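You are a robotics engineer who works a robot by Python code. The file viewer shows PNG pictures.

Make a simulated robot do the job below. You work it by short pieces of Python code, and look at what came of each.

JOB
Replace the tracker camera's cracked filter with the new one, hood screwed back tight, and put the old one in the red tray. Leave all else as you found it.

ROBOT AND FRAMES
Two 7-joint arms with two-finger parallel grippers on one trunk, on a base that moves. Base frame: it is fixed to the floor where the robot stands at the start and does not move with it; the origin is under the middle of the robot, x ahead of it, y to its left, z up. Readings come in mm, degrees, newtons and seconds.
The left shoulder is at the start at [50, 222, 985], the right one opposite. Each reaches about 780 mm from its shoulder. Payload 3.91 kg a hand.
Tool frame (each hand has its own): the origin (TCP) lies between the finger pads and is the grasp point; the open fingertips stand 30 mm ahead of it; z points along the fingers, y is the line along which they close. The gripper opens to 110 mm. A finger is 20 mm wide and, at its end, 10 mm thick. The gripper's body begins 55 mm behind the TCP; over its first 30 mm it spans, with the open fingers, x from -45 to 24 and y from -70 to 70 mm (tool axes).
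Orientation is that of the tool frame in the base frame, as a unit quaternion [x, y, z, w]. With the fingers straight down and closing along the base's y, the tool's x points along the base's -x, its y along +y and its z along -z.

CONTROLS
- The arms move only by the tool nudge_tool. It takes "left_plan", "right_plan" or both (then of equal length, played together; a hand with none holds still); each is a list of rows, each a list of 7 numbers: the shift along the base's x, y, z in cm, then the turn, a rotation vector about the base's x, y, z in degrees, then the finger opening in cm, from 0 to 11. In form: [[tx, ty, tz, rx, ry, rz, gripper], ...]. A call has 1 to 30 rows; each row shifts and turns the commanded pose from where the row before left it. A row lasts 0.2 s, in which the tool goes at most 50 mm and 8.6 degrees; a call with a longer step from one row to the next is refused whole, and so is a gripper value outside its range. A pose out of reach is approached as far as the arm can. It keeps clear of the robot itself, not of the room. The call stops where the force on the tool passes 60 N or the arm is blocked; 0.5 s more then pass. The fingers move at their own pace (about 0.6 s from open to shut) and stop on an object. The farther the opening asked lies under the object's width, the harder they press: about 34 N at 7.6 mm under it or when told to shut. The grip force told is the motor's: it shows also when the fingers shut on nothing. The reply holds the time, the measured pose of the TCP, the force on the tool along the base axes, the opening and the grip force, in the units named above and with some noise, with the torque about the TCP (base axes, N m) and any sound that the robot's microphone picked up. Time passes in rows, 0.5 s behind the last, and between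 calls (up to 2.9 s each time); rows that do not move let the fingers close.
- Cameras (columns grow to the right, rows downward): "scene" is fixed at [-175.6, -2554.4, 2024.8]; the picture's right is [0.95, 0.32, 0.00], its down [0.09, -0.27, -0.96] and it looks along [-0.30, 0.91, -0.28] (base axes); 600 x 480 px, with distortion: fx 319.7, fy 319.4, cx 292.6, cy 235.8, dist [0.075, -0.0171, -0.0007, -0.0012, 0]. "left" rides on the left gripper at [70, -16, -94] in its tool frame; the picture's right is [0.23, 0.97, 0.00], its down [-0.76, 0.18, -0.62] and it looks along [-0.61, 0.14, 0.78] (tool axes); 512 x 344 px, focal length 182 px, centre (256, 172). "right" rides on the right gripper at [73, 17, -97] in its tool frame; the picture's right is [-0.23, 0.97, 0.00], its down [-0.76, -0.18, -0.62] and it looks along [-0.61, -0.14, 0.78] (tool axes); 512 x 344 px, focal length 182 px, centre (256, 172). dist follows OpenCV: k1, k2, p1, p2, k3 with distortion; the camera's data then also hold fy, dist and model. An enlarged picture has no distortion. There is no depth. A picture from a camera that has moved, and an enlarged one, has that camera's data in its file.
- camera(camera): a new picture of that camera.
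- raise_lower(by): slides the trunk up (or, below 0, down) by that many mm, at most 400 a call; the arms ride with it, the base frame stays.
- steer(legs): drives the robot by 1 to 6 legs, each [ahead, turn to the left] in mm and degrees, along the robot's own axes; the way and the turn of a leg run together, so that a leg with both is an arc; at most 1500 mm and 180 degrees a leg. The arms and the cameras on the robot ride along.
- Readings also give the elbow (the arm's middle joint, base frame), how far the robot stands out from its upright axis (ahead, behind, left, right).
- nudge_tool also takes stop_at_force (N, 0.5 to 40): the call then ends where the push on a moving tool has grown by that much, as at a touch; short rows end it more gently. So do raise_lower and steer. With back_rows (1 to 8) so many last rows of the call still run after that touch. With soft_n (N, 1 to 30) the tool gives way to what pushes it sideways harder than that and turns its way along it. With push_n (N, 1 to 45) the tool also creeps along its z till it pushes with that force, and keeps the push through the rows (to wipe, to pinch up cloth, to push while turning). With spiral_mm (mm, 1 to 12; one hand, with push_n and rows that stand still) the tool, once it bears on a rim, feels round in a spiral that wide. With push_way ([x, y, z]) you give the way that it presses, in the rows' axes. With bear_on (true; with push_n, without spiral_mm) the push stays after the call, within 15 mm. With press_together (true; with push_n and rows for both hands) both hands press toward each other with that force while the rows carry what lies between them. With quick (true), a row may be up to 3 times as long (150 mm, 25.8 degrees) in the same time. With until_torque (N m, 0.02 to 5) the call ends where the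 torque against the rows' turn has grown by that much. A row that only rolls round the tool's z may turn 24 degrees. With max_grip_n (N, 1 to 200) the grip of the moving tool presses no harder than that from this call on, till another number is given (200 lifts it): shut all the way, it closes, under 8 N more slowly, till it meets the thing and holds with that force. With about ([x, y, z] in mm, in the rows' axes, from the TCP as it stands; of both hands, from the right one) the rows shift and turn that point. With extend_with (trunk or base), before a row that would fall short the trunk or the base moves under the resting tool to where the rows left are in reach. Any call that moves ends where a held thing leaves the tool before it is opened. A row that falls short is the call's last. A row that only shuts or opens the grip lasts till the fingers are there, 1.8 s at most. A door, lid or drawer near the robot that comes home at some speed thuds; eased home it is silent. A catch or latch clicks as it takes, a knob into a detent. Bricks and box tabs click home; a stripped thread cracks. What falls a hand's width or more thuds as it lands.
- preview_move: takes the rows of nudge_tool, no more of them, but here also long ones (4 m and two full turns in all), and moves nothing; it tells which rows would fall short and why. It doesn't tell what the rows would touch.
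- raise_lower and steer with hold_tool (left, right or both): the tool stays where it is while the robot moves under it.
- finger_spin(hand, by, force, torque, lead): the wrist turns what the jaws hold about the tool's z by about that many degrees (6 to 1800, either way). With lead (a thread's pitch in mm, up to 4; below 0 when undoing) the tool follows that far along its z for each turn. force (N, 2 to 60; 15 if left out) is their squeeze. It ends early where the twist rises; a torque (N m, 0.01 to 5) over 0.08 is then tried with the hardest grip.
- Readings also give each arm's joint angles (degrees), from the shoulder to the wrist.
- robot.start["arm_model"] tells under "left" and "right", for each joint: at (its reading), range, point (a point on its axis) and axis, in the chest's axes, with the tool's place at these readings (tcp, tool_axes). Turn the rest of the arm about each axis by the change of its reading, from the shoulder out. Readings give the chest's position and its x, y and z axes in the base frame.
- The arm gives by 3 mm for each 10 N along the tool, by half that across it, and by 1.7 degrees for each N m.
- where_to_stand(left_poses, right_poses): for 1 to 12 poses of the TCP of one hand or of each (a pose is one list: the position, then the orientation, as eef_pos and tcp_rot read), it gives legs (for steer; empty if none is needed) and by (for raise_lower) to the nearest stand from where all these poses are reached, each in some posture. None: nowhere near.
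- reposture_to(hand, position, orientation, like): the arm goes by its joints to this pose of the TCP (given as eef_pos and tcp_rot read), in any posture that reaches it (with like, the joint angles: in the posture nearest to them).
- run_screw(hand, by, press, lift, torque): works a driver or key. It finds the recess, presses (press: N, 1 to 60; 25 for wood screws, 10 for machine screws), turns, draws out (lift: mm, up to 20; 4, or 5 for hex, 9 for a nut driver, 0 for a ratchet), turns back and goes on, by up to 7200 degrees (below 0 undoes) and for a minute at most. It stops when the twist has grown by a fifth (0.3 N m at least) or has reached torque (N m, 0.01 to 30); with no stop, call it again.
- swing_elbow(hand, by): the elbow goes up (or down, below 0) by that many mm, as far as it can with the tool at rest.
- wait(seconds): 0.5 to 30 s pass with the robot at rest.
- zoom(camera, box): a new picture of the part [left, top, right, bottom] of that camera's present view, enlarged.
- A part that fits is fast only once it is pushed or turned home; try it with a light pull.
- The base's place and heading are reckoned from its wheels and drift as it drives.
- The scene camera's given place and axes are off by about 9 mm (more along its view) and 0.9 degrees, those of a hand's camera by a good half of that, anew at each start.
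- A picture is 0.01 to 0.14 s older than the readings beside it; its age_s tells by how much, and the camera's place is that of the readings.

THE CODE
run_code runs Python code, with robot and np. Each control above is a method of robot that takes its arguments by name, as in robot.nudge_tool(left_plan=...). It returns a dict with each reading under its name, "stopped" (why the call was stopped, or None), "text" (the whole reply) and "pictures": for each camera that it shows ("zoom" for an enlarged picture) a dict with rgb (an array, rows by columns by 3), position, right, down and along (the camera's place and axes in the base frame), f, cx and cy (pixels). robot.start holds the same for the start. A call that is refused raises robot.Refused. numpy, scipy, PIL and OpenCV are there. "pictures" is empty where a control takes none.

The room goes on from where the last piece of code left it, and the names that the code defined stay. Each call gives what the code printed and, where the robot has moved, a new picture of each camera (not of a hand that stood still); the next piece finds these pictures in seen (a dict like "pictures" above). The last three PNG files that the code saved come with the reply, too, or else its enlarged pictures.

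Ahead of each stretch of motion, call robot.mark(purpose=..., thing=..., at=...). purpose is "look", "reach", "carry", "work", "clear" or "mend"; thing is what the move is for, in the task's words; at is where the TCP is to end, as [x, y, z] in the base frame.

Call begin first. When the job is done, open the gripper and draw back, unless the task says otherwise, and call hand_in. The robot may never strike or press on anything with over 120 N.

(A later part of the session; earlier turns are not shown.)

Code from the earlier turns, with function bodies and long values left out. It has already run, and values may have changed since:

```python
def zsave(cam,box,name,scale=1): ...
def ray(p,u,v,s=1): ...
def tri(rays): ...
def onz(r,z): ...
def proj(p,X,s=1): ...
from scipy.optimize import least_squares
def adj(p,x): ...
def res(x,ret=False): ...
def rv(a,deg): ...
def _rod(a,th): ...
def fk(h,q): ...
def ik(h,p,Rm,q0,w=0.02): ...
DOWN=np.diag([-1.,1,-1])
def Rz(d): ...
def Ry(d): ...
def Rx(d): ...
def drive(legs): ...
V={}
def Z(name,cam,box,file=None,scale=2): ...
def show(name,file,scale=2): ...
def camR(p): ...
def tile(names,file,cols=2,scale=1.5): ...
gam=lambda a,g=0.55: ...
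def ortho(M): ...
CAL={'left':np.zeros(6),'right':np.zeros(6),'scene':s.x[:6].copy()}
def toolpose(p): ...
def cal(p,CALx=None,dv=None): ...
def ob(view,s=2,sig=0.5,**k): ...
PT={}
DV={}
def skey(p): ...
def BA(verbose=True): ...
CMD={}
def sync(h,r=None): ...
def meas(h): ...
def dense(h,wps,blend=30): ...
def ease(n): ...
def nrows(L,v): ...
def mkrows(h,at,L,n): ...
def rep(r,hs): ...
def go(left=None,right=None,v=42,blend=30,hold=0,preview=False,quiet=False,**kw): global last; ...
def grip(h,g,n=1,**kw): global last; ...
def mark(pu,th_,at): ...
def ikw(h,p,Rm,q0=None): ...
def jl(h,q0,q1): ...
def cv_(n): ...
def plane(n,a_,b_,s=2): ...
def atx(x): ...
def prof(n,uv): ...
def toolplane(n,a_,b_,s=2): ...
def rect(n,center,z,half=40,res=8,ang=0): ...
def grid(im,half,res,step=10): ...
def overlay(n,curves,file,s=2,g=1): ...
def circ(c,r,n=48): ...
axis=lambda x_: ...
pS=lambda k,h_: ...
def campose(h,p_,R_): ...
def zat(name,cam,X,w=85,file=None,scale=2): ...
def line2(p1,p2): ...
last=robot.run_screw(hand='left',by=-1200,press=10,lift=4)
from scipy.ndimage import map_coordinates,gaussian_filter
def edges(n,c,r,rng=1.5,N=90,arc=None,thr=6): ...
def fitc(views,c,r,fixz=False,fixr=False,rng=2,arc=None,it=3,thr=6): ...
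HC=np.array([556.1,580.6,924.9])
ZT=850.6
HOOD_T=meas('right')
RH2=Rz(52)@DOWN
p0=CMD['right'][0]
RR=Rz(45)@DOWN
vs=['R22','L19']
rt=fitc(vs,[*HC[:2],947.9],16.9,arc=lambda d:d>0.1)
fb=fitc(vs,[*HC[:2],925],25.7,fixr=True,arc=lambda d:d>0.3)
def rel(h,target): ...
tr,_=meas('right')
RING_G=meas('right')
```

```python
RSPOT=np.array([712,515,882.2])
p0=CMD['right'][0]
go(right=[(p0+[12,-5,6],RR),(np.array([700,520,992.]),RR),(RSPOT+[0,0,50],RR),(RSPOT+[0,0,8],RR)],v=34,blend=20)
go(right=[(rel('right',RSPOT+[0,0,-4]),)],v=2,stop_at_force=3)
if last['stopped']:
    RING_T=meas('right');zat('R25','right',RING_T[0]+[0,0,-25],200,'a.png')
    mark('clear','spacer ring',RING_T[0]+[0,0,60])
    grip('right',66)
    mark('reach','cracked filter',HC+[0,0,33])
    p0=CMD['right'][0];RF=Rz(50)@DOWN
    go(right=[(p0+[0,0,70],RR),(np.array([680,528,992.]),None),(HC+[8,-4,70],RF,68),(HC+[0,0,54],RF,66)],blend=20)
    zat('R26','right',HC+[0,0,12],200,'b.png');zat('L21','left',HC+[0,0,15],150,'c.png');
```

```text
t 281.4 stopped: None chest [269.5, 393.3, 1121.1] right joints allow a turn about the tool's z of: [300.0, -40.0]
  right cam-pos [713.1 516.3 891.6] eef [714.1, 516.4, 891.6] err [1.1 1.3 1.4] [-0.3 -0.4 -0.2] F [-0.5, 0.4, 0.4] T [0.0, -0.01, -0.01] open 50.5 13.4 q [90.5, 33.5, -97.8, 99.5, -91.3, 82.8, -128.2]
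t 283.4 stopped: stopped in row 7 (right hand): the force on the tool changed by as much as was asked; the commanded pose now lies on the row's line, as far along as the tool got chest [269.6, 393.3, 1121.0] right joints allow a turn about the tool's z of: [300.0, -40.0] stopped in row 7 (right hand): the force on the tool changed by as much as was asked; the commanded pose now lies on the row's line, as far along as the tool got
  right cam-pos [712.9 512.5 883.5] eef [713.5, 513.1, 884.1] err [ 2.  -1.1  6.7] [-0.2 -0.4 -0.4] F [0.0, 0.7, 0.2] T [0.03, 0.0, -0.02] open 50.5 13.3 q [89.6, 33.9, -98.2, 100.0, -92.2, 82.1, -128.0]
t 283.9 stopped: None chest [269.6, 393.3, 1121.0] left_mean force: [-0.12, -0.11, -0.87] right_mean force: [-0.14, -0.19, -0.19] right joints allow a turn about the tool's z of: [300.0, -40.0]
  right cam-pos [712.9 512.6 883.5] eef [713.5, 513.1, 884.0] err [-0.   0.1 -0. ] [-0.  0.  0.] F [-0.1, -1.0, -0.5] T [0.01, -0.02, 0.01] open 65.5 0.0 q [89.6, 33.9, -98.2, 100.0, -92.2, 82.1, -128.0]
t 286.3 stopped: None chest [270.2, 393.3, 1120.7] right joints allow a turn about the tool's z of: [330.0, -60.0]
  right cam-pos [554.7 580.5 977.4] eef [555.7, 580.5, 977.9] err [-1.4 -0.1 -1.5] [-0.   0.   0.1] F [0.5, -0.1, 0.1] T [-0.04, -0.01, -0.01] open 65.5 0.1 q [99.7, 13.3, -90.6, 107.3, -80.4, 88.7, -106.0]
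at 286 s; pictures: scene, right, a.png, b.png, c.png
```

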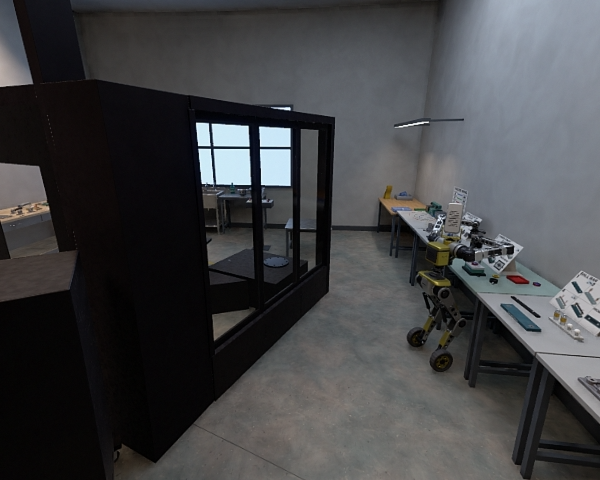

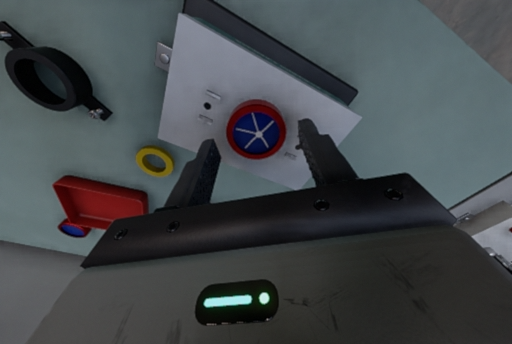

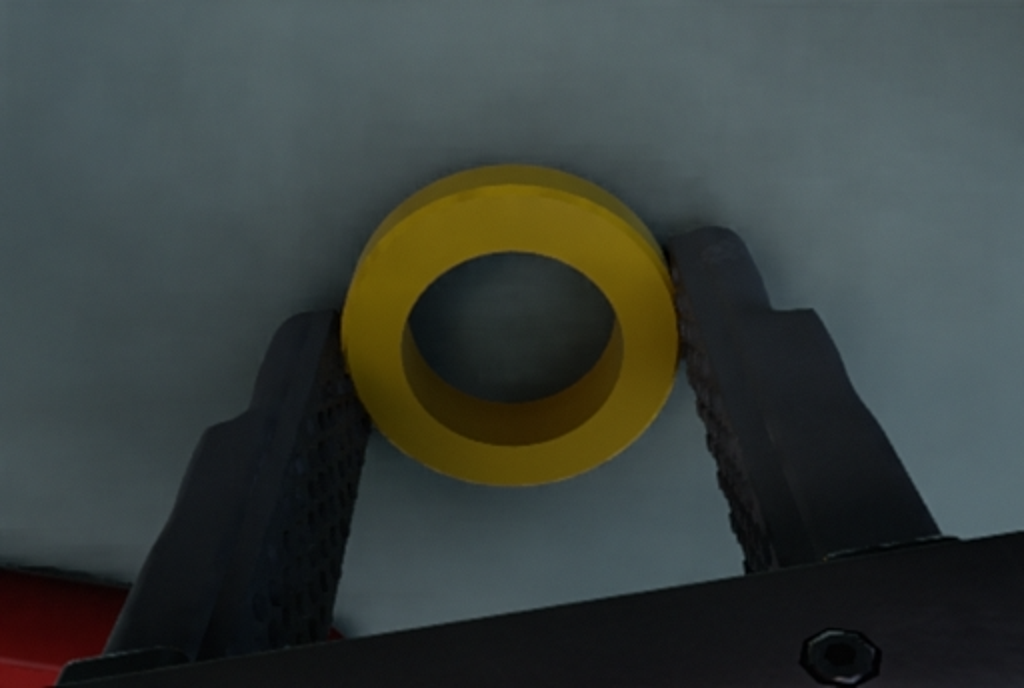

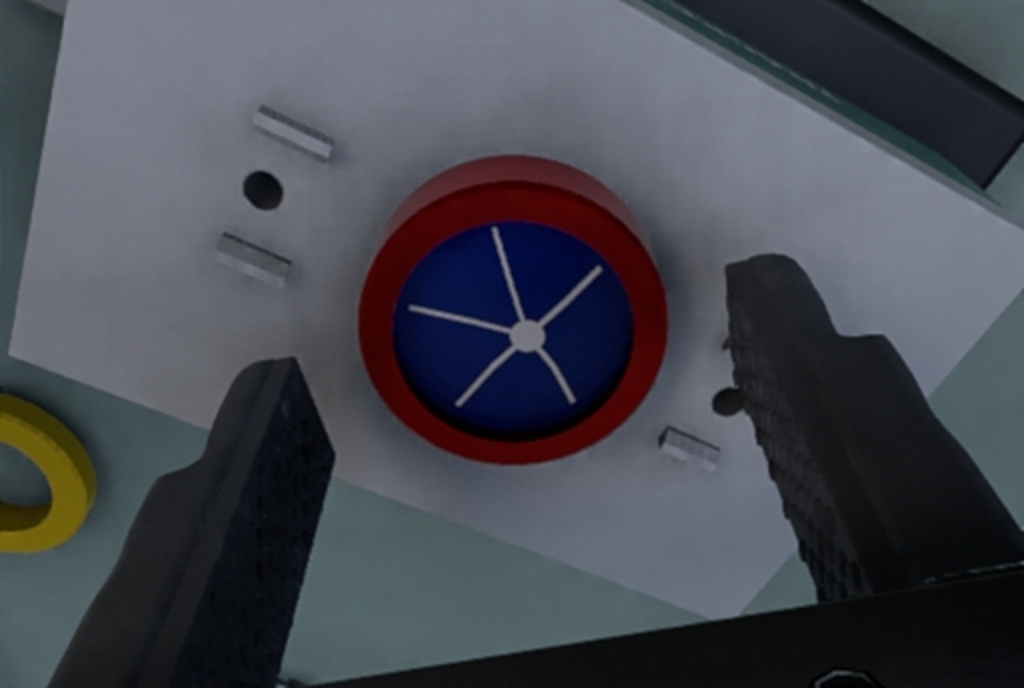

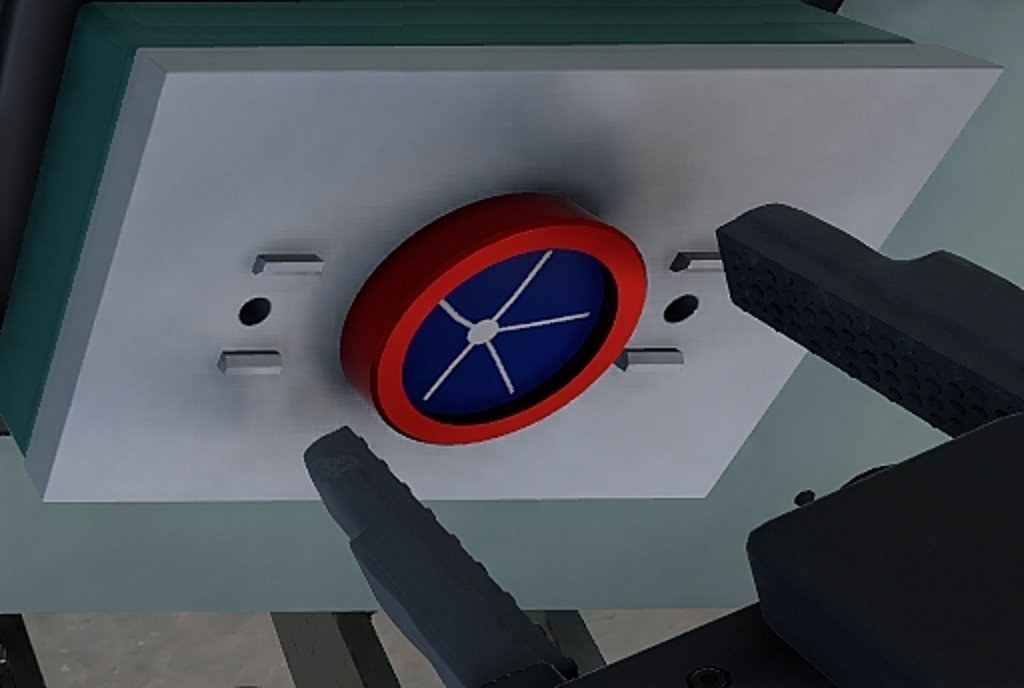

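```python
ob('R26',oR=(263,190),D=(9,354));ob('L21',C=(166,71),D=(1003,67),B=(44,501),A=(706,496),oL=(255,311),oR=(681,308))
BA(False);print(np.mean([PT[k] for k in 'ABCD'],0),PT['oL'],PT['oR'],DV[skey(V['R26'])])
f_=fitc([cal('R26')],[*HC[:2],937.5],19.7,arc=lambda d:d>-2);print(f_)
f2=fitc([cal('R26')],[*HC[:2],936.8],25.7,fixz=True,arc=lambda d:d<0.1);print(f2)
go(right=[(rel('right',[f2[0][0],f2[0][1],958.3]),RF,59)],v=8)
grip('right',0,max_grip_n=15)
FIL_G=meas('right');zat('R27','right',FIL_G[0]+[0,0,-25],200,'a.png')
TRAY=np.array([860,481,888.])
mark('carry','cracked filter',TRAY)
go(right=[(CMD['right'][0]+[0,0,14],)],v=3.5,stop_at_force=6)
zat('L22','left',HC+[0,0,20],150,'b.png');
```

```text
[556.1 580.9 924.1] [546.8 625.8 923.8] [565.2 535.6 924.1] [ 0.  -0.1  0.   0.7  0.4  0.3]
Traceback (most recent call last):
  File "code59", line 4, in <module>
    f_=fitc([cal('R26')],[*HC[:2],937.5],19.7,arc=lambda d:d>-2);print(f_)
  File "code48", line 24, in fitc
    so=least_squares(f,np.r_[c,r],loss='soft_l1',f_scale=0.15);c,r=so.x[:3],so.x[3]
  File "code48", line 22, in f
    X=O+Dd*((x[2]-O[:,2])/Dd[:,2])[:,None]
                  ~^^^^^
IndexError: too many indices for array: array is 1-dimensional, but 2 were indexed
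at 286 s; pictures: none, as the robot has not moved
```

```python
f_=fitc([cal('R26')],[*HC[:2],937.5],19.7,fixz=True,arc=lambda d:d>0);print(f_)
f2=fitc([cal('R26')],[*HC[:2],936.8],25.7,fixz=True,arc=lambda d:d<0.1);print(f2)
assert np.linalg.norm(f2[0][:2]-HC[:2])<3
go(right=[(rel('right',[f2[0][0],f2[0][1],958.3]),RF,59)],v=8)
grip('right',0,max_grip_n=15)
FIL_G=meas('right');zat('R27','right',FIL_G[0]+[0,0,-25],200,'a.png')
TRAY=np.array([860,481,888.])
mark('carry','cracked filter',TRAY)
go(right=[(CMD['right'][0]+[0,0,14],)],v=3.5,stop_at_force=6)
zat('L22','left',HC+[0,0,20],150,'b.png');
```

```text
(array([555.5, 580. , 937.5]), np.float64(19.97), 44, 0.05)
(array([555.3, 579.9, 936.8]), np.float64(25.68), 48, 0.02)
t 287.3 stopped: None chest [270.3, 393.3, 1120.7] right joints allow a turn about the tool's z of: [330.0, -60.0]
  right cam-pos [555.7 581.9 959.1] eef [555.6, 582.2, 960.4] err [-1.   1.9 -0.7] [-0.   0.1  0.2] F [-1.5, 0.3, 0.2] T [-0.02, -0.02, 0.02] open 58.5 0.2 q [97.9, 13.1, -92.3, 107.5, -82.7, 87.2, -105.8]
t 288.1 stopped: None chest [270.2, 393.2, 1120.7] left_mean force: [0.19, 0.02, -0.92] right_mean force: [0.69, -0.78, 0.28] right joints allow a turn about the tool's z of: [330.0, -60.0]
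  right cam-pos [554.1 580.9 961.2] eef [555.5, 582.2, 960.5] err [-2.6  0.9  1.5] [-0.1 -0.   0.2] F [0.8, -0.5, 0.6] T [-0.03, -0.02, 0.0] open 51.2 12.4 q [98.1, 13.1, -92.3, 107.6, -82.6, 87.3, -105.7]
t 289.5 stopped: None chest [270.2, 393.2, 1120.7] right joints allow a turn about the tool's z of: [330.0, -60.0]
  right cam-pos [555.8 580.5 974.1] eef [556.0, 581.4, 974.7] err [-0.9  0.5  0.3] [-0.1 -0.1  0.1] F [0.1, -0.3, 0.0] T [-0.01, -0.01, 0.0] open 50.7 12.5 q [99.3, 13.2, -90.9, 107.2, -81.0, 88.6, -106.1]
at 290 s; pictures: scene, right, a.png, b.png
```

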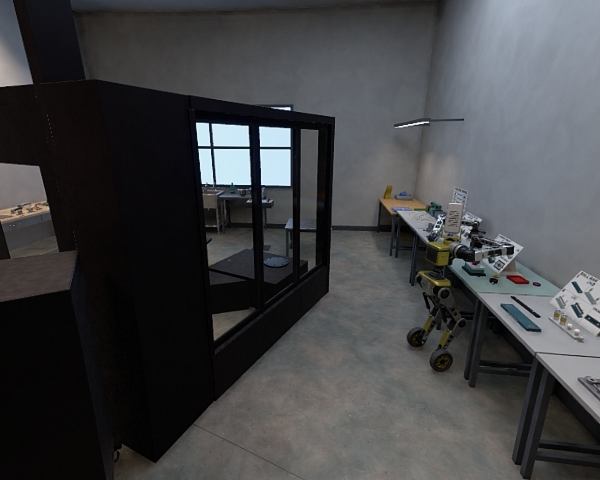

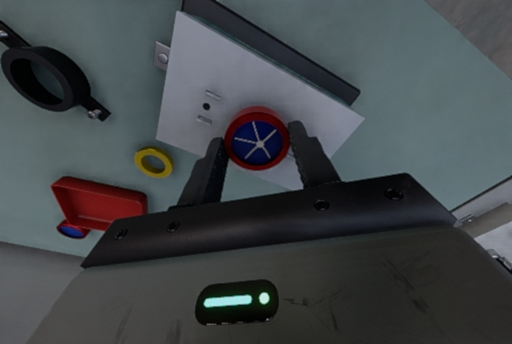

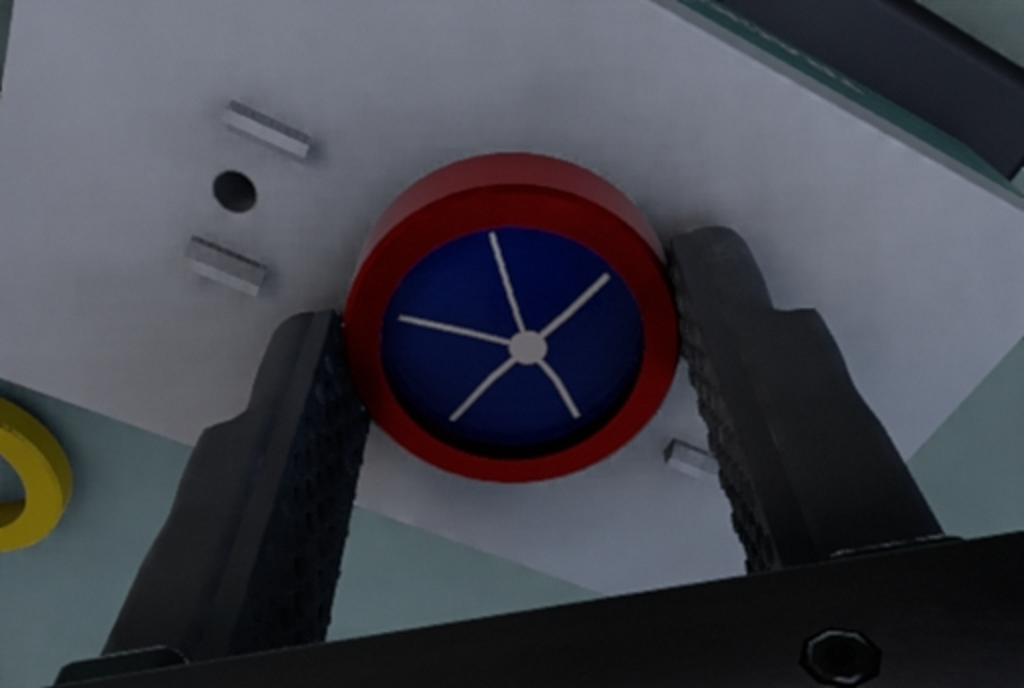

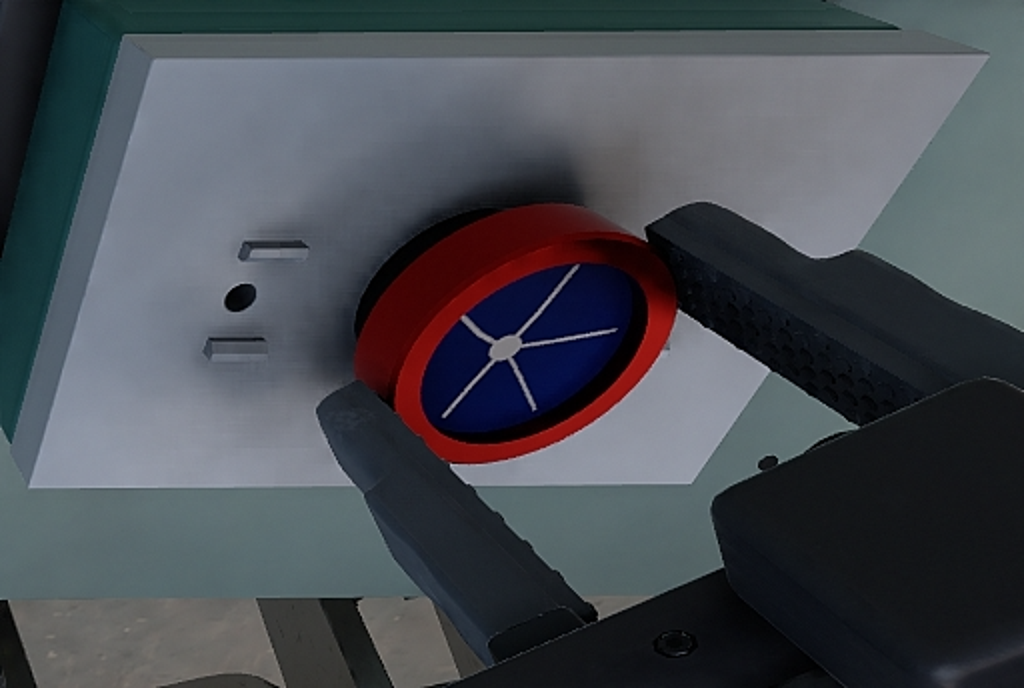

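```python
RT=Rz(20)@DOWN;p0=CMD['right'][0]
w=[(p0+[0,0,20],RF),(np.array([800,490,985.]),RT),(TRAY+[0,0,60],RT),(TRAY+[0,0,11],RT)]
r=go(right=w,v=36,blend=22,preview=True)
assert 'every row' in r['text']
go(right=w,v=36,blend=22)
go(right=[(CMD['right'][0]+[0,0,-16],)],v=2,stop_at_force=3)
zat('R28','right',meas('right')[0]+[30,0,-25],330,'a.png');zat('L23','left',HC+[0,0,5],130,'b.png');Z('S11','scene',[495,262,545,300],'c.png');
```

```text
14 rows; every row is in reach
t 292.8 stopped: None chest [270.2, 393.2, 1120.6] right joints allow a turn about the tool's z of: [310.0, -30.0]
  right cam-pos [860.2 483.1 898.7] eef [860.2, 483.1, 898.5] err [ 0.2  2.1 -0.3] [0.1 0.2 0.3] F [-0.4, 1.0, -1.1] T [-0.02, 0.04, 0.0] open 50.7 12.0 q [89.4, 33.5, -95.7, 68.8, -88.0, 84.2, -134.7]
t 294.9 stopped: stopped in row 8 (right hand): the force on the tool changed by as much as was asked; the commanded pose now lies on the row's line, as far along as the tool got chest [270.2, 393.2, 1120.5] right joints allow a turn about the tool's z of: [300.0, -30.0] stopped in row 8 (right hand): the force on the tool changed by as much as was asked; the commanded pose now lies on the row's line, as far along as the tool got
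  right cam-pos [858.8 483.2 888.9] eef [859.1, 482.4, 888.9] err [-1.2  2.2  5.9] [0.1 0.2 0.2] F [-0.3, -0.7, 0.4] T [-0.02, 0.01, 0.01] open 50.7 12.8 q [88.5, 33.7, -95.9, 68.9, -88.5, 83.3, -134.7]
at 295 s; pictures: scene, right, a.png, b.png, c.png
```

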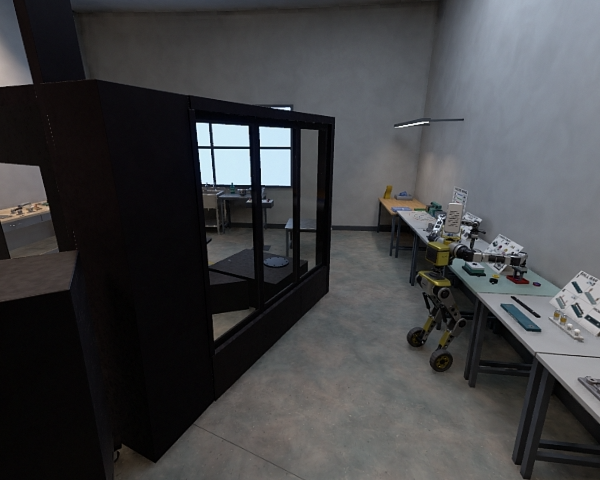

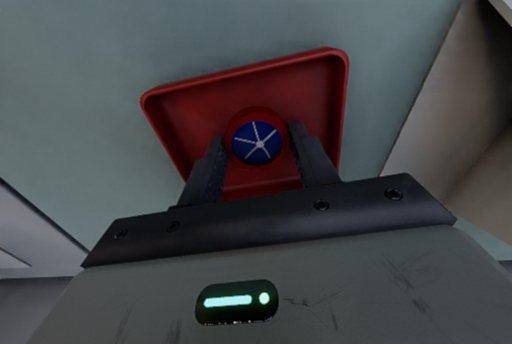

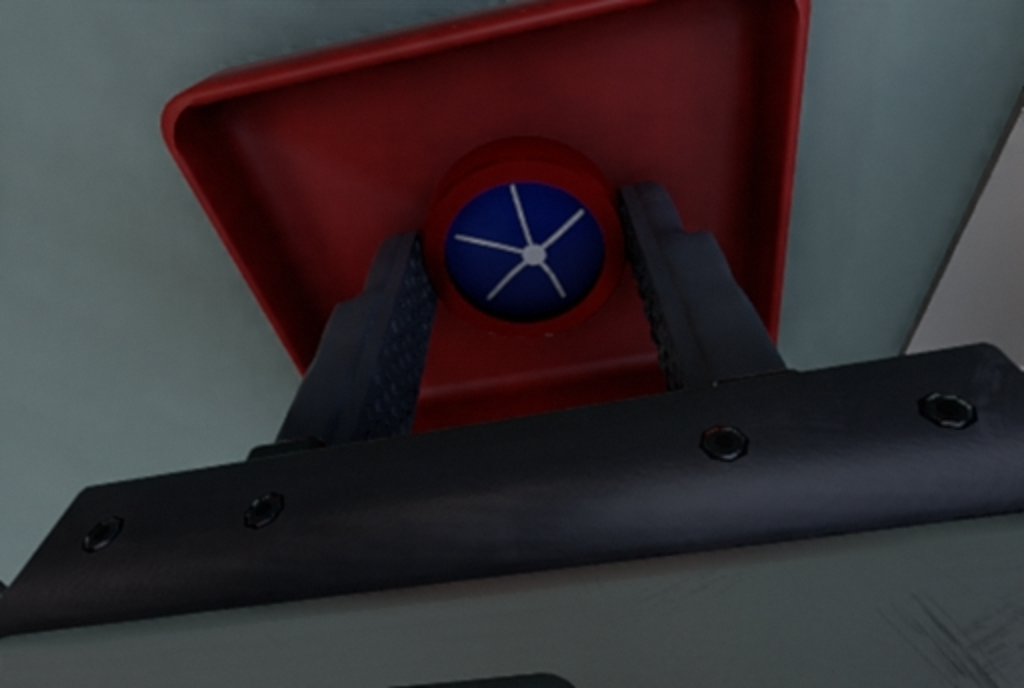

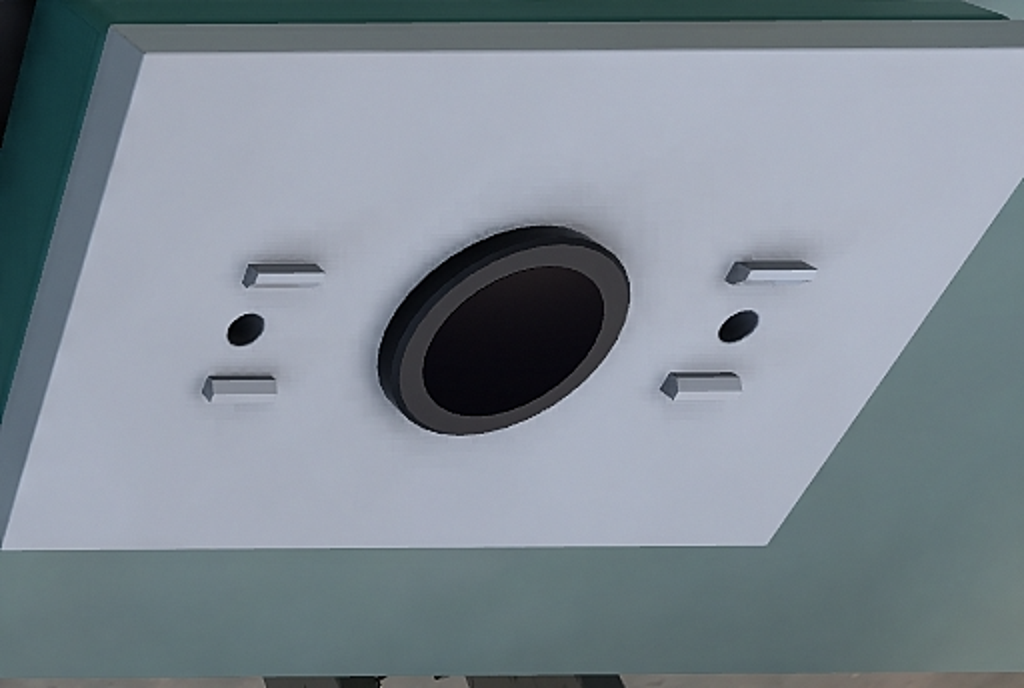

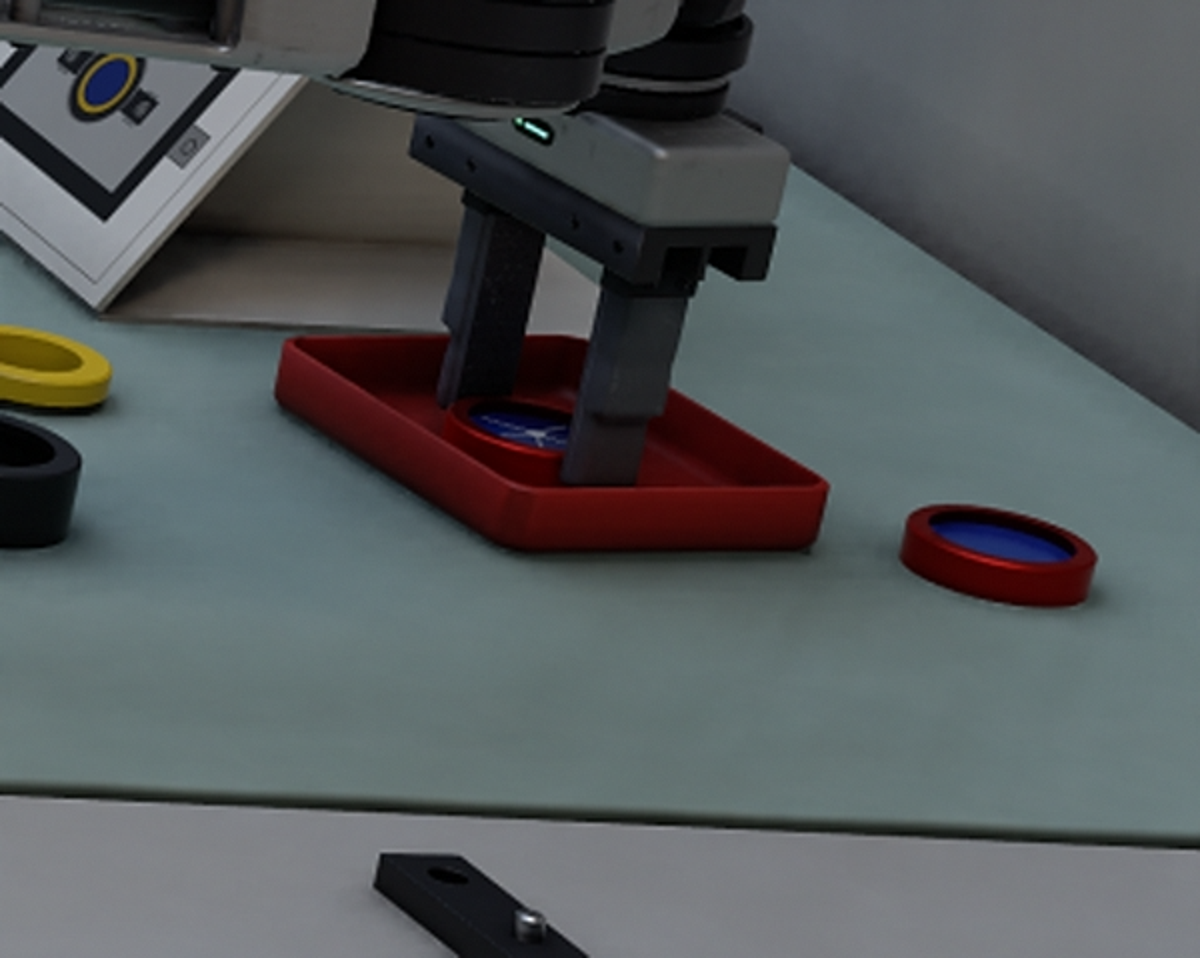

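```python
print('boss',fitc([cal('L23')],[*HC[:2],924.2],20,fixz=True,arc=lambda d:d>0.1,rng=3))
mark('clear','cracked filter',CMD['right'][0]+[0,0,50])
grip('right',66)
NF=np.array([979.5,438.5,ZT]);p0=CMD['right'][0]
for tilt in (5,7,9,12):
    RN=Rz(21)@Ry(-tilt)@DOWN;pN=NF+[0,0,8.5]-RN[:,2]*25.3
    w=[(p0+[0,0,48],RT),(pN+[-20,6,55],RN,68),(pN+[0,0,24],RN,68)]
    print(tilt,ikw('right',pN,RN));r=go(right=w+[(pN,RN)],v=30,blend=16,preview=True)
    if 'every row' in r['text'] and ikw('right',pN,RN)[0][3]>22:break
mark('reach','new filter',pN)
go(right=w,v=30,blend=16)
zat('R29','right',NF+[0,0,10],170,'a.png');
```

```text
boss (array([556.5, 580.9, 924.2]), np.float64(19.93), 42, 0.01)
t 295.6 stopped: None chest [270.2, 393.2, 1120.5] left_mean force: [-0.09, -0.33, -1.23] right_mean force: [0.35, -0.14, 0.32] right joints allow a turn about the tool's z of: [300.0, -30.0]
  right cam-pos [858.9 483.1 888.9] eef [859.1, 482.4, 888.8] err [ 0.1 -0.1 -0. ] [-0.  0. -0.] F [-0.6, 0.2, -0.1] T [-0.02, 0.0, 0.03] open 65.8 0.0 q [88.5, 33.7, -95.9, 68.9, -88.5, 83.3, -134.7]
5 (array([  86.1,   24. ,  -93.2,   29.8,  -89. ,   79.7, -164.7]), np.float64(0.013952115910004758))
10 rows; every row is in reach
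t 297.7 stopped: None chest [270.3, 393.2, 1120.6] right joints allow a turn about the tool's z of: [330.0, 0.0]
  right cam-pos [977.6 437.7 908.7] eef [977.3, 436.9, 911.4] err [ 0.1 -0.   0.4] [-0.1 -0.1  0.1] F [-0.6, -0.1, -0.3] T [0.0, 0.0, 0.0] open 69.0 0.0 q [88.7, 25.1, -93.3, 31.8, -88.8, 82.1, -163.9]
at 298 s; pictures: scene, right, a.png
```

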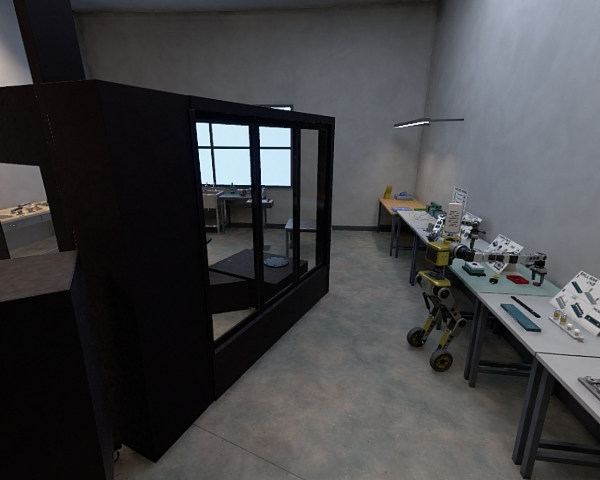

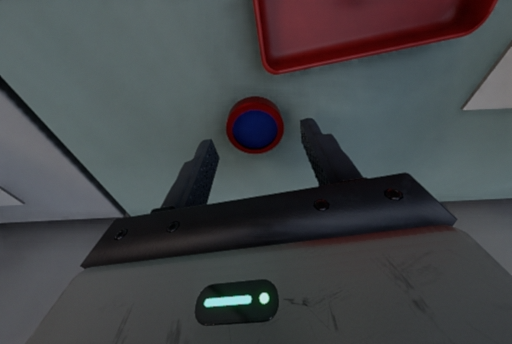

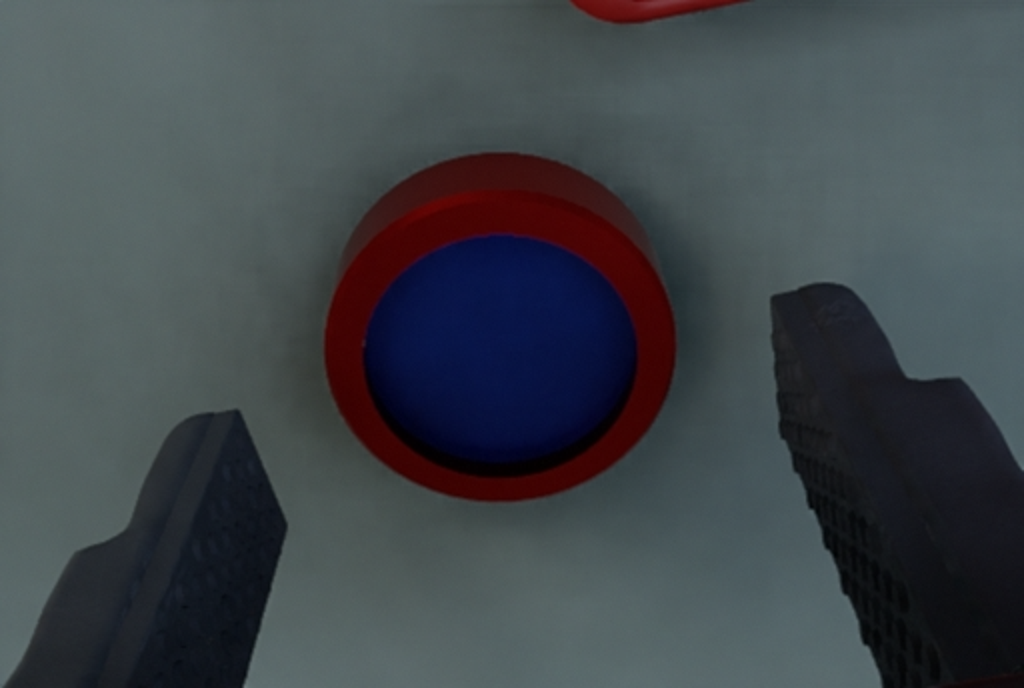

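```python
c0=onz(ray(cal('R29'),500,348,2),863.5)
f2=fitc([cal('R29')],c0,25.7,fixr=True,arc=lambda d:d<0.15);print(f2)
f3=fitc([cal('R29')],f2[0]+[0,0,.7],19.97,fixr=True,arc=lambda d:d>-0.1);print(f3)
print('glass depth',[ (z,round(np.linalg.norm((onz(ray(cal('R29'),500,464,2),f2[0][2]+0.7-z)-f2[0])[:2]),1)) for z in (2,3,4,5,6)])
cN=f2[0].copy();assert abs(cN[2]-863.5)<3
cN[2]=0.5*(cN[2]+863.5)
pN=cN+[0,0,-4.5]-RN[:,2]*25.3
go(right=[(rel('right',pN),RN,60)],v=9)
grip('right',0,max_grip_n=20)
NF_G=meas('right');zat('R30','right',NF_G[0]+[0,0,-25],200,'a.png');
```

```text
(array([982. , 437.4, 861. ]), np.float64(25.7), 50, 0.01)
(array([982.2, 437.4, 861.9]), np.float64(19.97), 48, 0.01)
glass depth [(2, np.float64(19.3)), (3, np.float64(20.0)), (4, np.float64(20.8)), (5, np.float64(21.5)), (6, np.float64(22.2))]
t 298.7 stopped: None chest [270.2, 393.2, 1120.5] right joints allow a turn about the tool's z of: [330.0, 0.0]
  right cam-pos [979.6 435.8 883.3] eef [980.9, 434.9, 884.3] err [-0.2 -0.8  0.8] [-0.2 -0.   0.1] F [0.2, 0.6, 0.7] T [0.0, 0.01, 0.0] open 60.9 0.0 q [86.0, 23.6, -93.3, 28.4, -88.8, 79.7, -165.9]
t 299.5 stopped: None chest [270.2, 393.2, 1120.5] left_mean force: [-0.32, -0.04, -0.98] right_mean force: [0.16, 0.1, 0.05] right joints allow a turn about the tool's z of: [330.0, 0.0]
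  right cam-pos [980.  435.1 884.3] eef [982.1, 435.9, 884.6] err [ 0.1 -1.5  1.7] [-0.2 -0.1  0.1] F [-0.1, 0.2, 0.7] T [-0.03, -0.03, 0.01] open 50.7 19.0 q [86.0, 23.2, -93.3, 27.5, -88.8, 79.7, -166.3]
at 300 s; pictures: scene, right, a.png
```

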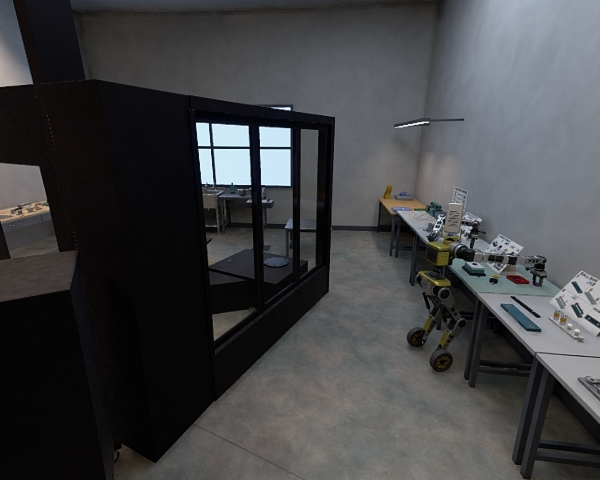

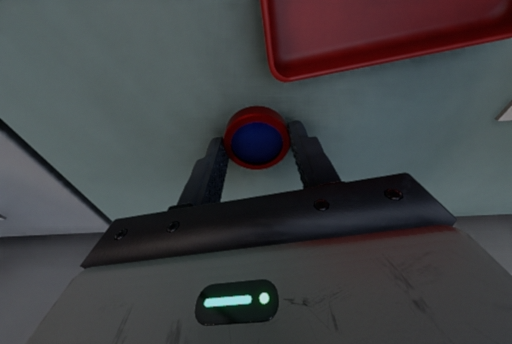

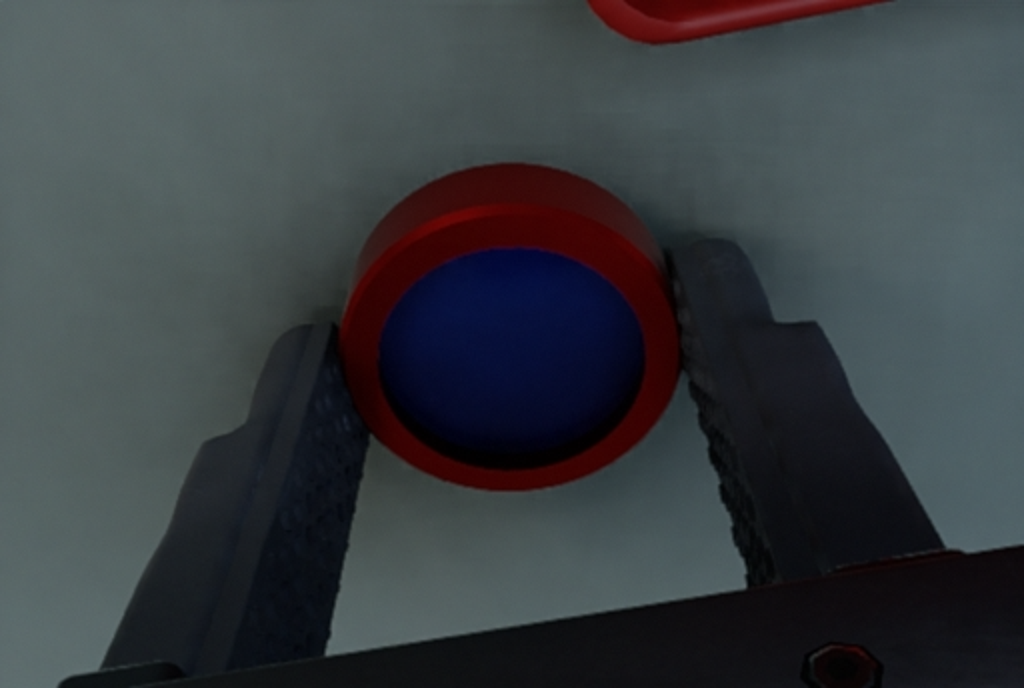

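```python
f2=fitc([cal('R30')],cN,25.7,fixr=True,arc=lambda d:d<0.15);f3=fitc([cal('R30')],f2[0]+[0,0,.7],19.97,fixr=True,arc=lambda d:d>-0.1);print(f2,f3)
FT=NF_G[1].T@(f3[0]-NF_G[0]);print('top centre in tool',FT)
RP=Rz(55)@Ry(-5)@DOWN
HC=np.array([556.05,580.75,924.2])
seat=HC+[0,0,13.5]-RP@FT
p0=CMD['right'][0]
mark('carry','new filter',seat)
w=[(p0+[-4,0,55],RN),(np.array([860,470,985.]),None),(seat+[22,-8,38],RP),(seat+[0,0,14],RP)]
go(right=w,v=38,blend=22)
zat('R31','right',HC+[0,0,15],260,'a.png');zat('L24','left',HC+[0,0,15],150,'b.png');
```

```text
(array([981.3, 435.3, 862.5]), np.float64(25.7), 50, 0.05) (array([981.6, 435.4, 863.4]), np.float64(19.97), 48, 0.05)
top centre in tool [ 0.2 -0.3 21. ]
t 303.2 stopped: None chest [270.2, 393.1, 1120.2] right joints allow a turn about the tool's z of: [280.0, -60.0]
  right cam-pos [555.1 578.5 973.8] eef [556.2, 578.3, 973.8] err [ 0.3 -1.1  1.1] [ 0.2 -0.1  0.2] F [0.6, -0.5, -1.3] T [0.0, 0.0, -0.02] open 50.7 19.2 q [99.4, 15.1, -90.6, 112.2, -85.9, 86.7, -107.7]
at 303 s; pictures: scene, right, a.png, b.png
```

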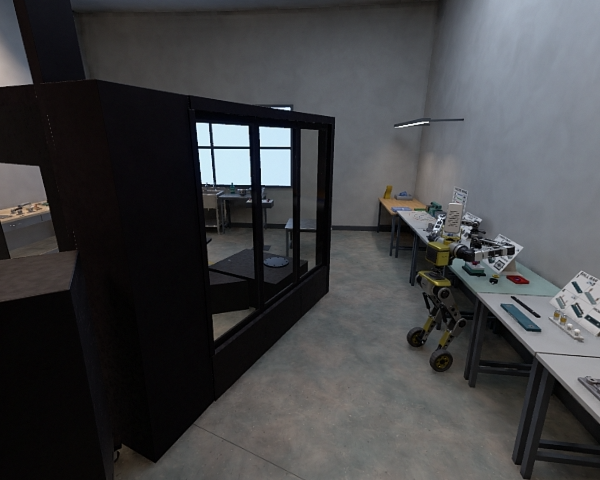

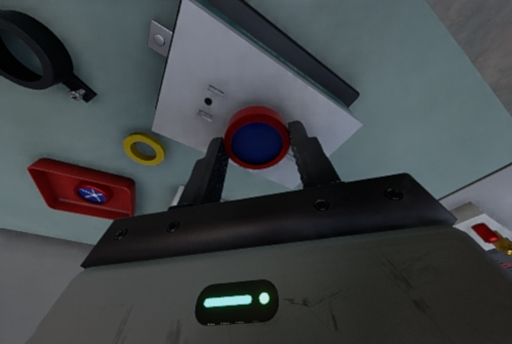

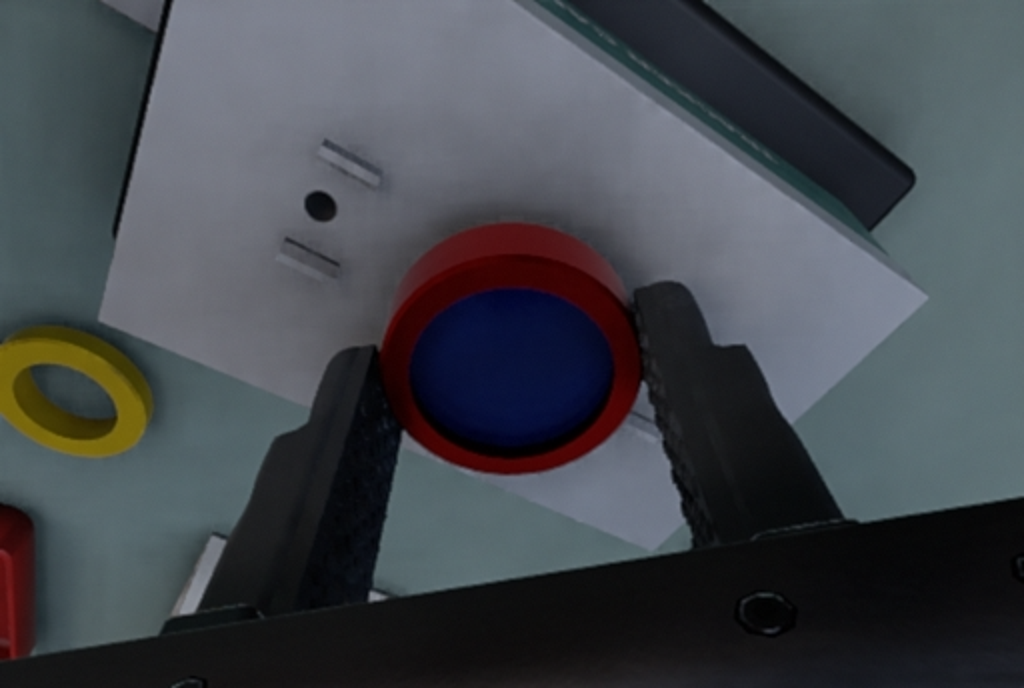

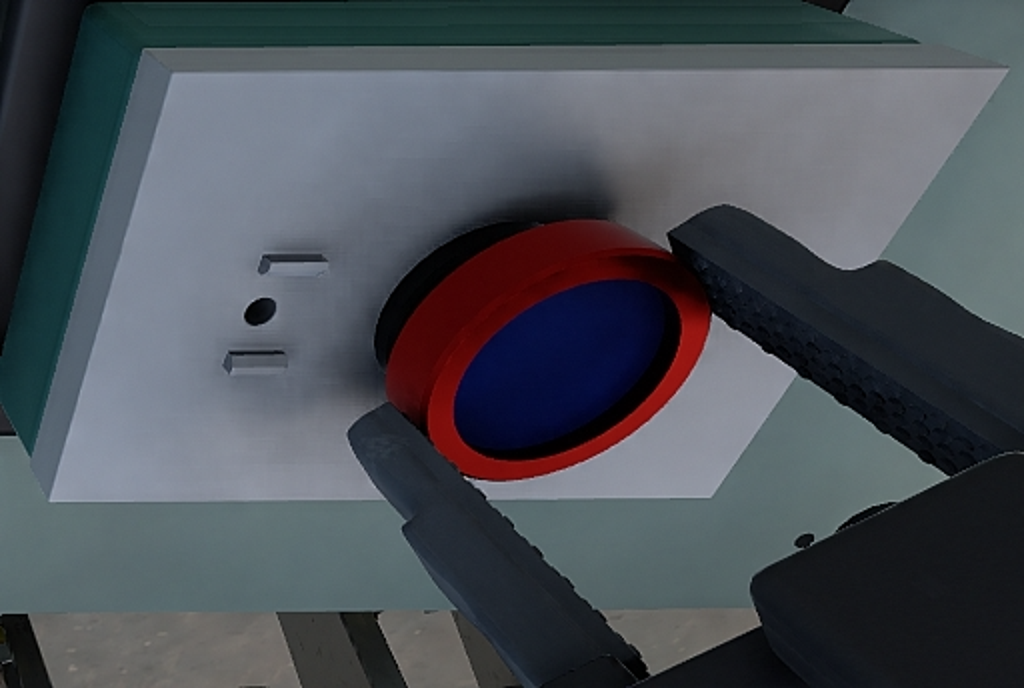

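```python
e1=(PT['D']+PT['C']-PT['A']-PT['B'])/2;e2=(PT['B']+PT['C']-PT['A']-PT['D'])/2
TH=np.degrees(np.arctan2(-e2[0],e2[1]));U=Rz(TH)[:,0];Wd=Rz(TH)[:,1];hu=np.linalg.norm(e1)/2;hw=np.linalg.norm(e2)/2
PC=np.mean([PT[k] for k in 'ABCD'],0);print(TH,hu,hw,PC)
def reg(n,verbose=False):
    dv=np.zeros(6);img=gaussian_filter(gam(V[n]['rgb'],0.8).astype(float),(0.7,0.7,0))
    S_=[(PC+su*hu*U+t*Wd,su*U) for su in(-1,1) for t in np.linspace(-hw+4,hw-4,40)]+[(PC+sw*hw*Wd+t*U,sw*Wd) for sw in(-1,1) for t in np.linspace(-hu+4,hu-4,30)]
    for sw in(-1,1):
        for t in np.radians(np.arange(0,360,20)):
            e=np.array([np.cos(t),np.sin(t),0]);S_.append((PC+sw*46.05*Wd+3.1*e,e))
    for rng in (2.5,1.0,0.7):
        cm=cal(n,None,dv);E=[]
        for X,e in S_:
            ss=np.linspace(-rng,rng,31);uv=proj(cm,X+np.outer(ss,e))
            if uv.min()<2 or uv[:,0].max()>509 or uv[:,1].max()>341:continue
            pr=np.array([map_coordinates(img[...,k],[uv[:,1],uv[:,0]],order=3,prefilter=False) for k in range(3)])
            g=np.linalg.norm(np.gradient(pr,axis=1),axis=0)/np.linalg.norm(uv[1]-uv[0]);i=g.argmax()
            if g[i]>4 and 1<i<29:E.append((X,e,uv[i]))
        X=np.array([e[0] for e in E]);En=np.array([e[1] for e in E]);uv=np.array([e[2] for e in E])
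        def f(x):
            c=cal(n,None,x);d=c['along']+np.outer((uv[:,0]-c['cx'])/c['f'],c['right'])+np.outer((uv[:,1]-c['cy'])/c['f'],c['down'])
            Y=c['position']+d*((PC[2]-c['position'][2])/d[:,2])[:,None]
            return np.r_[((Y-X)*En).sum(1)/0.15,x[:3]/0.15,x[3:]/1.5]
        so=least_squares(f,dv,loss='cauchy' if rng<2 else 'soft_l1');dv=so.x
    if verbose:print(n,len(E),np.round(dv,2).tolist(),round(np.median(np.abs(so.fun))*0.15,2))
    return cal(n,None,dv)
cr,cl=reg('R31',True),reg('L24',True)
tr,Rr=meas('right');g=tr+Rr@FT
fi=fitc([cr,cl],g,19.97,arc=lambda d:d>-0.1);fo=fitc([cr,cl],g-[0,0,.7],25.7,arc=lambda d:d<0.1);fb=fitc([cr,cl],g-[0,0,13],25.7,fixr=True,arc=lambda d:d>0.3)
print(g,fi,fo,fb,sep='\n')
print('old seated',fitc([reg('R26'),reg('L21')],[*HC[:2],937.5],19.97,arc=lambda d:d>-0.1))
print('boss',fitc([reg('L23')],PC,20,fixz=True,arc=lambda d:d>0.1),fitc([reg('L23')],PC+[0,0,5],19.93,fixr=True,arc=lambda d:d<0))
```

```text
11.518293236472314 49.65541956834973 79.7728876048354 [556.1 580.9 924.1]
R31 119 [0.0, 0.09, -0.05, 0.68, -0.26, 0.1] 0.05
L24 149 [0.03, 0.04, 0.02, -0.33, -0.62, -0.15] 0.05
[556.3 579.8 952.8]
(array([556.9, 579.5, 952.8]), np.float64(19.99), 96, 0.05)
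(array([556.7, 579.4, 951.6]), np.float64(25.8), 91, 0.09)
(array([556.9, 579.7, 938.4]), np.float64(25.7), 69, 0.05)
old seated (array([556.2, 580.8, 938.3]), np.float64(20.0), 96, 0.05)
boss (array([556. , 580.7, 924.1]), np.float64(19.92), 42, 0.01) (array([555.8, 580. , 928.3]), np.float64(19.93), 45, 0.05)
at 303 s; pictures: none, as the robot has not moved
```

```python
def held(T,r,show=False):
    tr,Rr=meas('right');g=tr+Rr@T
    zat('Rx','right',PC+[0,0,15],260,'a.png' if show else None);zat('Lx','left',PC+[0,0,15],150,'b.png' if show else None)
    f_=fitc([reg('Rx'),reg('Lx')],g,r,arc=lambda d:d>-0.1,rng=2.2);print('   held',f_[0]-PC,f_[1:],'pred',g-PC);return f_[0]
go(right=[(CMD['right'][0]+[-0.8,1.3,-7],)],v=4)
c_=held(FT,19.97)
off=c_-PC
if np.linalg.norm(off[:2])>0.7:
    go(right=[(CMD['right'][0]-[off[0],off[1],0.5],)]);c_=held(FT,19.97);off=c_-PC
go(right=[(CMD['right'][0]+[-off[0]*.7,-off[1]*.7,-1.5],),(CMD['right'][0]+[-off[0]*.7,-off[1]*.7,-(off[2]-14.1)-3],)],v=1.5,blend=0.5,stop_at_force=4)
c_=held(FT,19.97,True)
```

```text
t 303.9 stopped: None chest [270.2, 393.3, 1120.2] right joints allow a turn about the tool's z of: [280.0, -60.0]
  right cam-pos [555.8 580.3 966.6] eef [555.5, 580.2, 966.2] err [ 1.8 -0.6  0.9] [0.1 0.  0.1] F [-0.4, 0.4, 0.2] T [0.0, 0.0, 0.01] open 50.7 19.7 q [98.6, 14.7, -91.3, 111.8, -86.8, 86.1, -107.7]
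   held [ 0.8  1.  21.1] (np.float64(20.01), 96, 0.08) pred [ 0.9  0.7 21.5]
t 304.5 stopped: None chest [270.2, 393.2, 1120.2] right joints allow a turn about the tool's z of: [280.0, -60.0]
  right cam-pos [554.6 580.1 965.4] eef [554.3, 579.8, 965.8] err [1.4 0.3 0.2] [0.2 0.  0.1] F [0.0, -0.3, 0.0] T [0.04, 0.05, 0.02] open 50.7 18.7 q [98.5, 14.6, -91.4, 112.1, -87.0, 86.0, -107.3]
   held [-0.6  0.5 20. ] (np.float64(20.02), 96, 0.1) pred [-0.3  0.5 20.3]
t 306.6 stopped: stopped in row 8 (right hand): the force on the tool changed by as much as was asked; the commanded pose now lies on the row's line, as far along as the tool got chest [270.4, 393.3, 1120.2] right joints allow a turn about the tool's z of: [280.0, -60.0] stopped in row 8 (right hand): the force on the tool changed by as much as was asked; the commanded pose now lies on the row's line, as far along as the tool got
  right cam-pos [554.1 579.4 960.5] eef [555.8, 578.6, 959.7] err [ 0.5 -0.1  4.2] [ 0.2 -0.2  0.1] F [2.2, 1.4, 0.0] T [0.0, -0.07, -0.02] open 50.7 18.9 q [98.0, 14.7, -92.0, 112.5, -88.0, 85.6, -107.0]
   held [-0.2 -0.3 14.1] (np.float64(20.0), 96, 0.1) pred [-0.7 -0.2 15.5]
at 307 s; pictures: scene, right, a.png, b.png
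```

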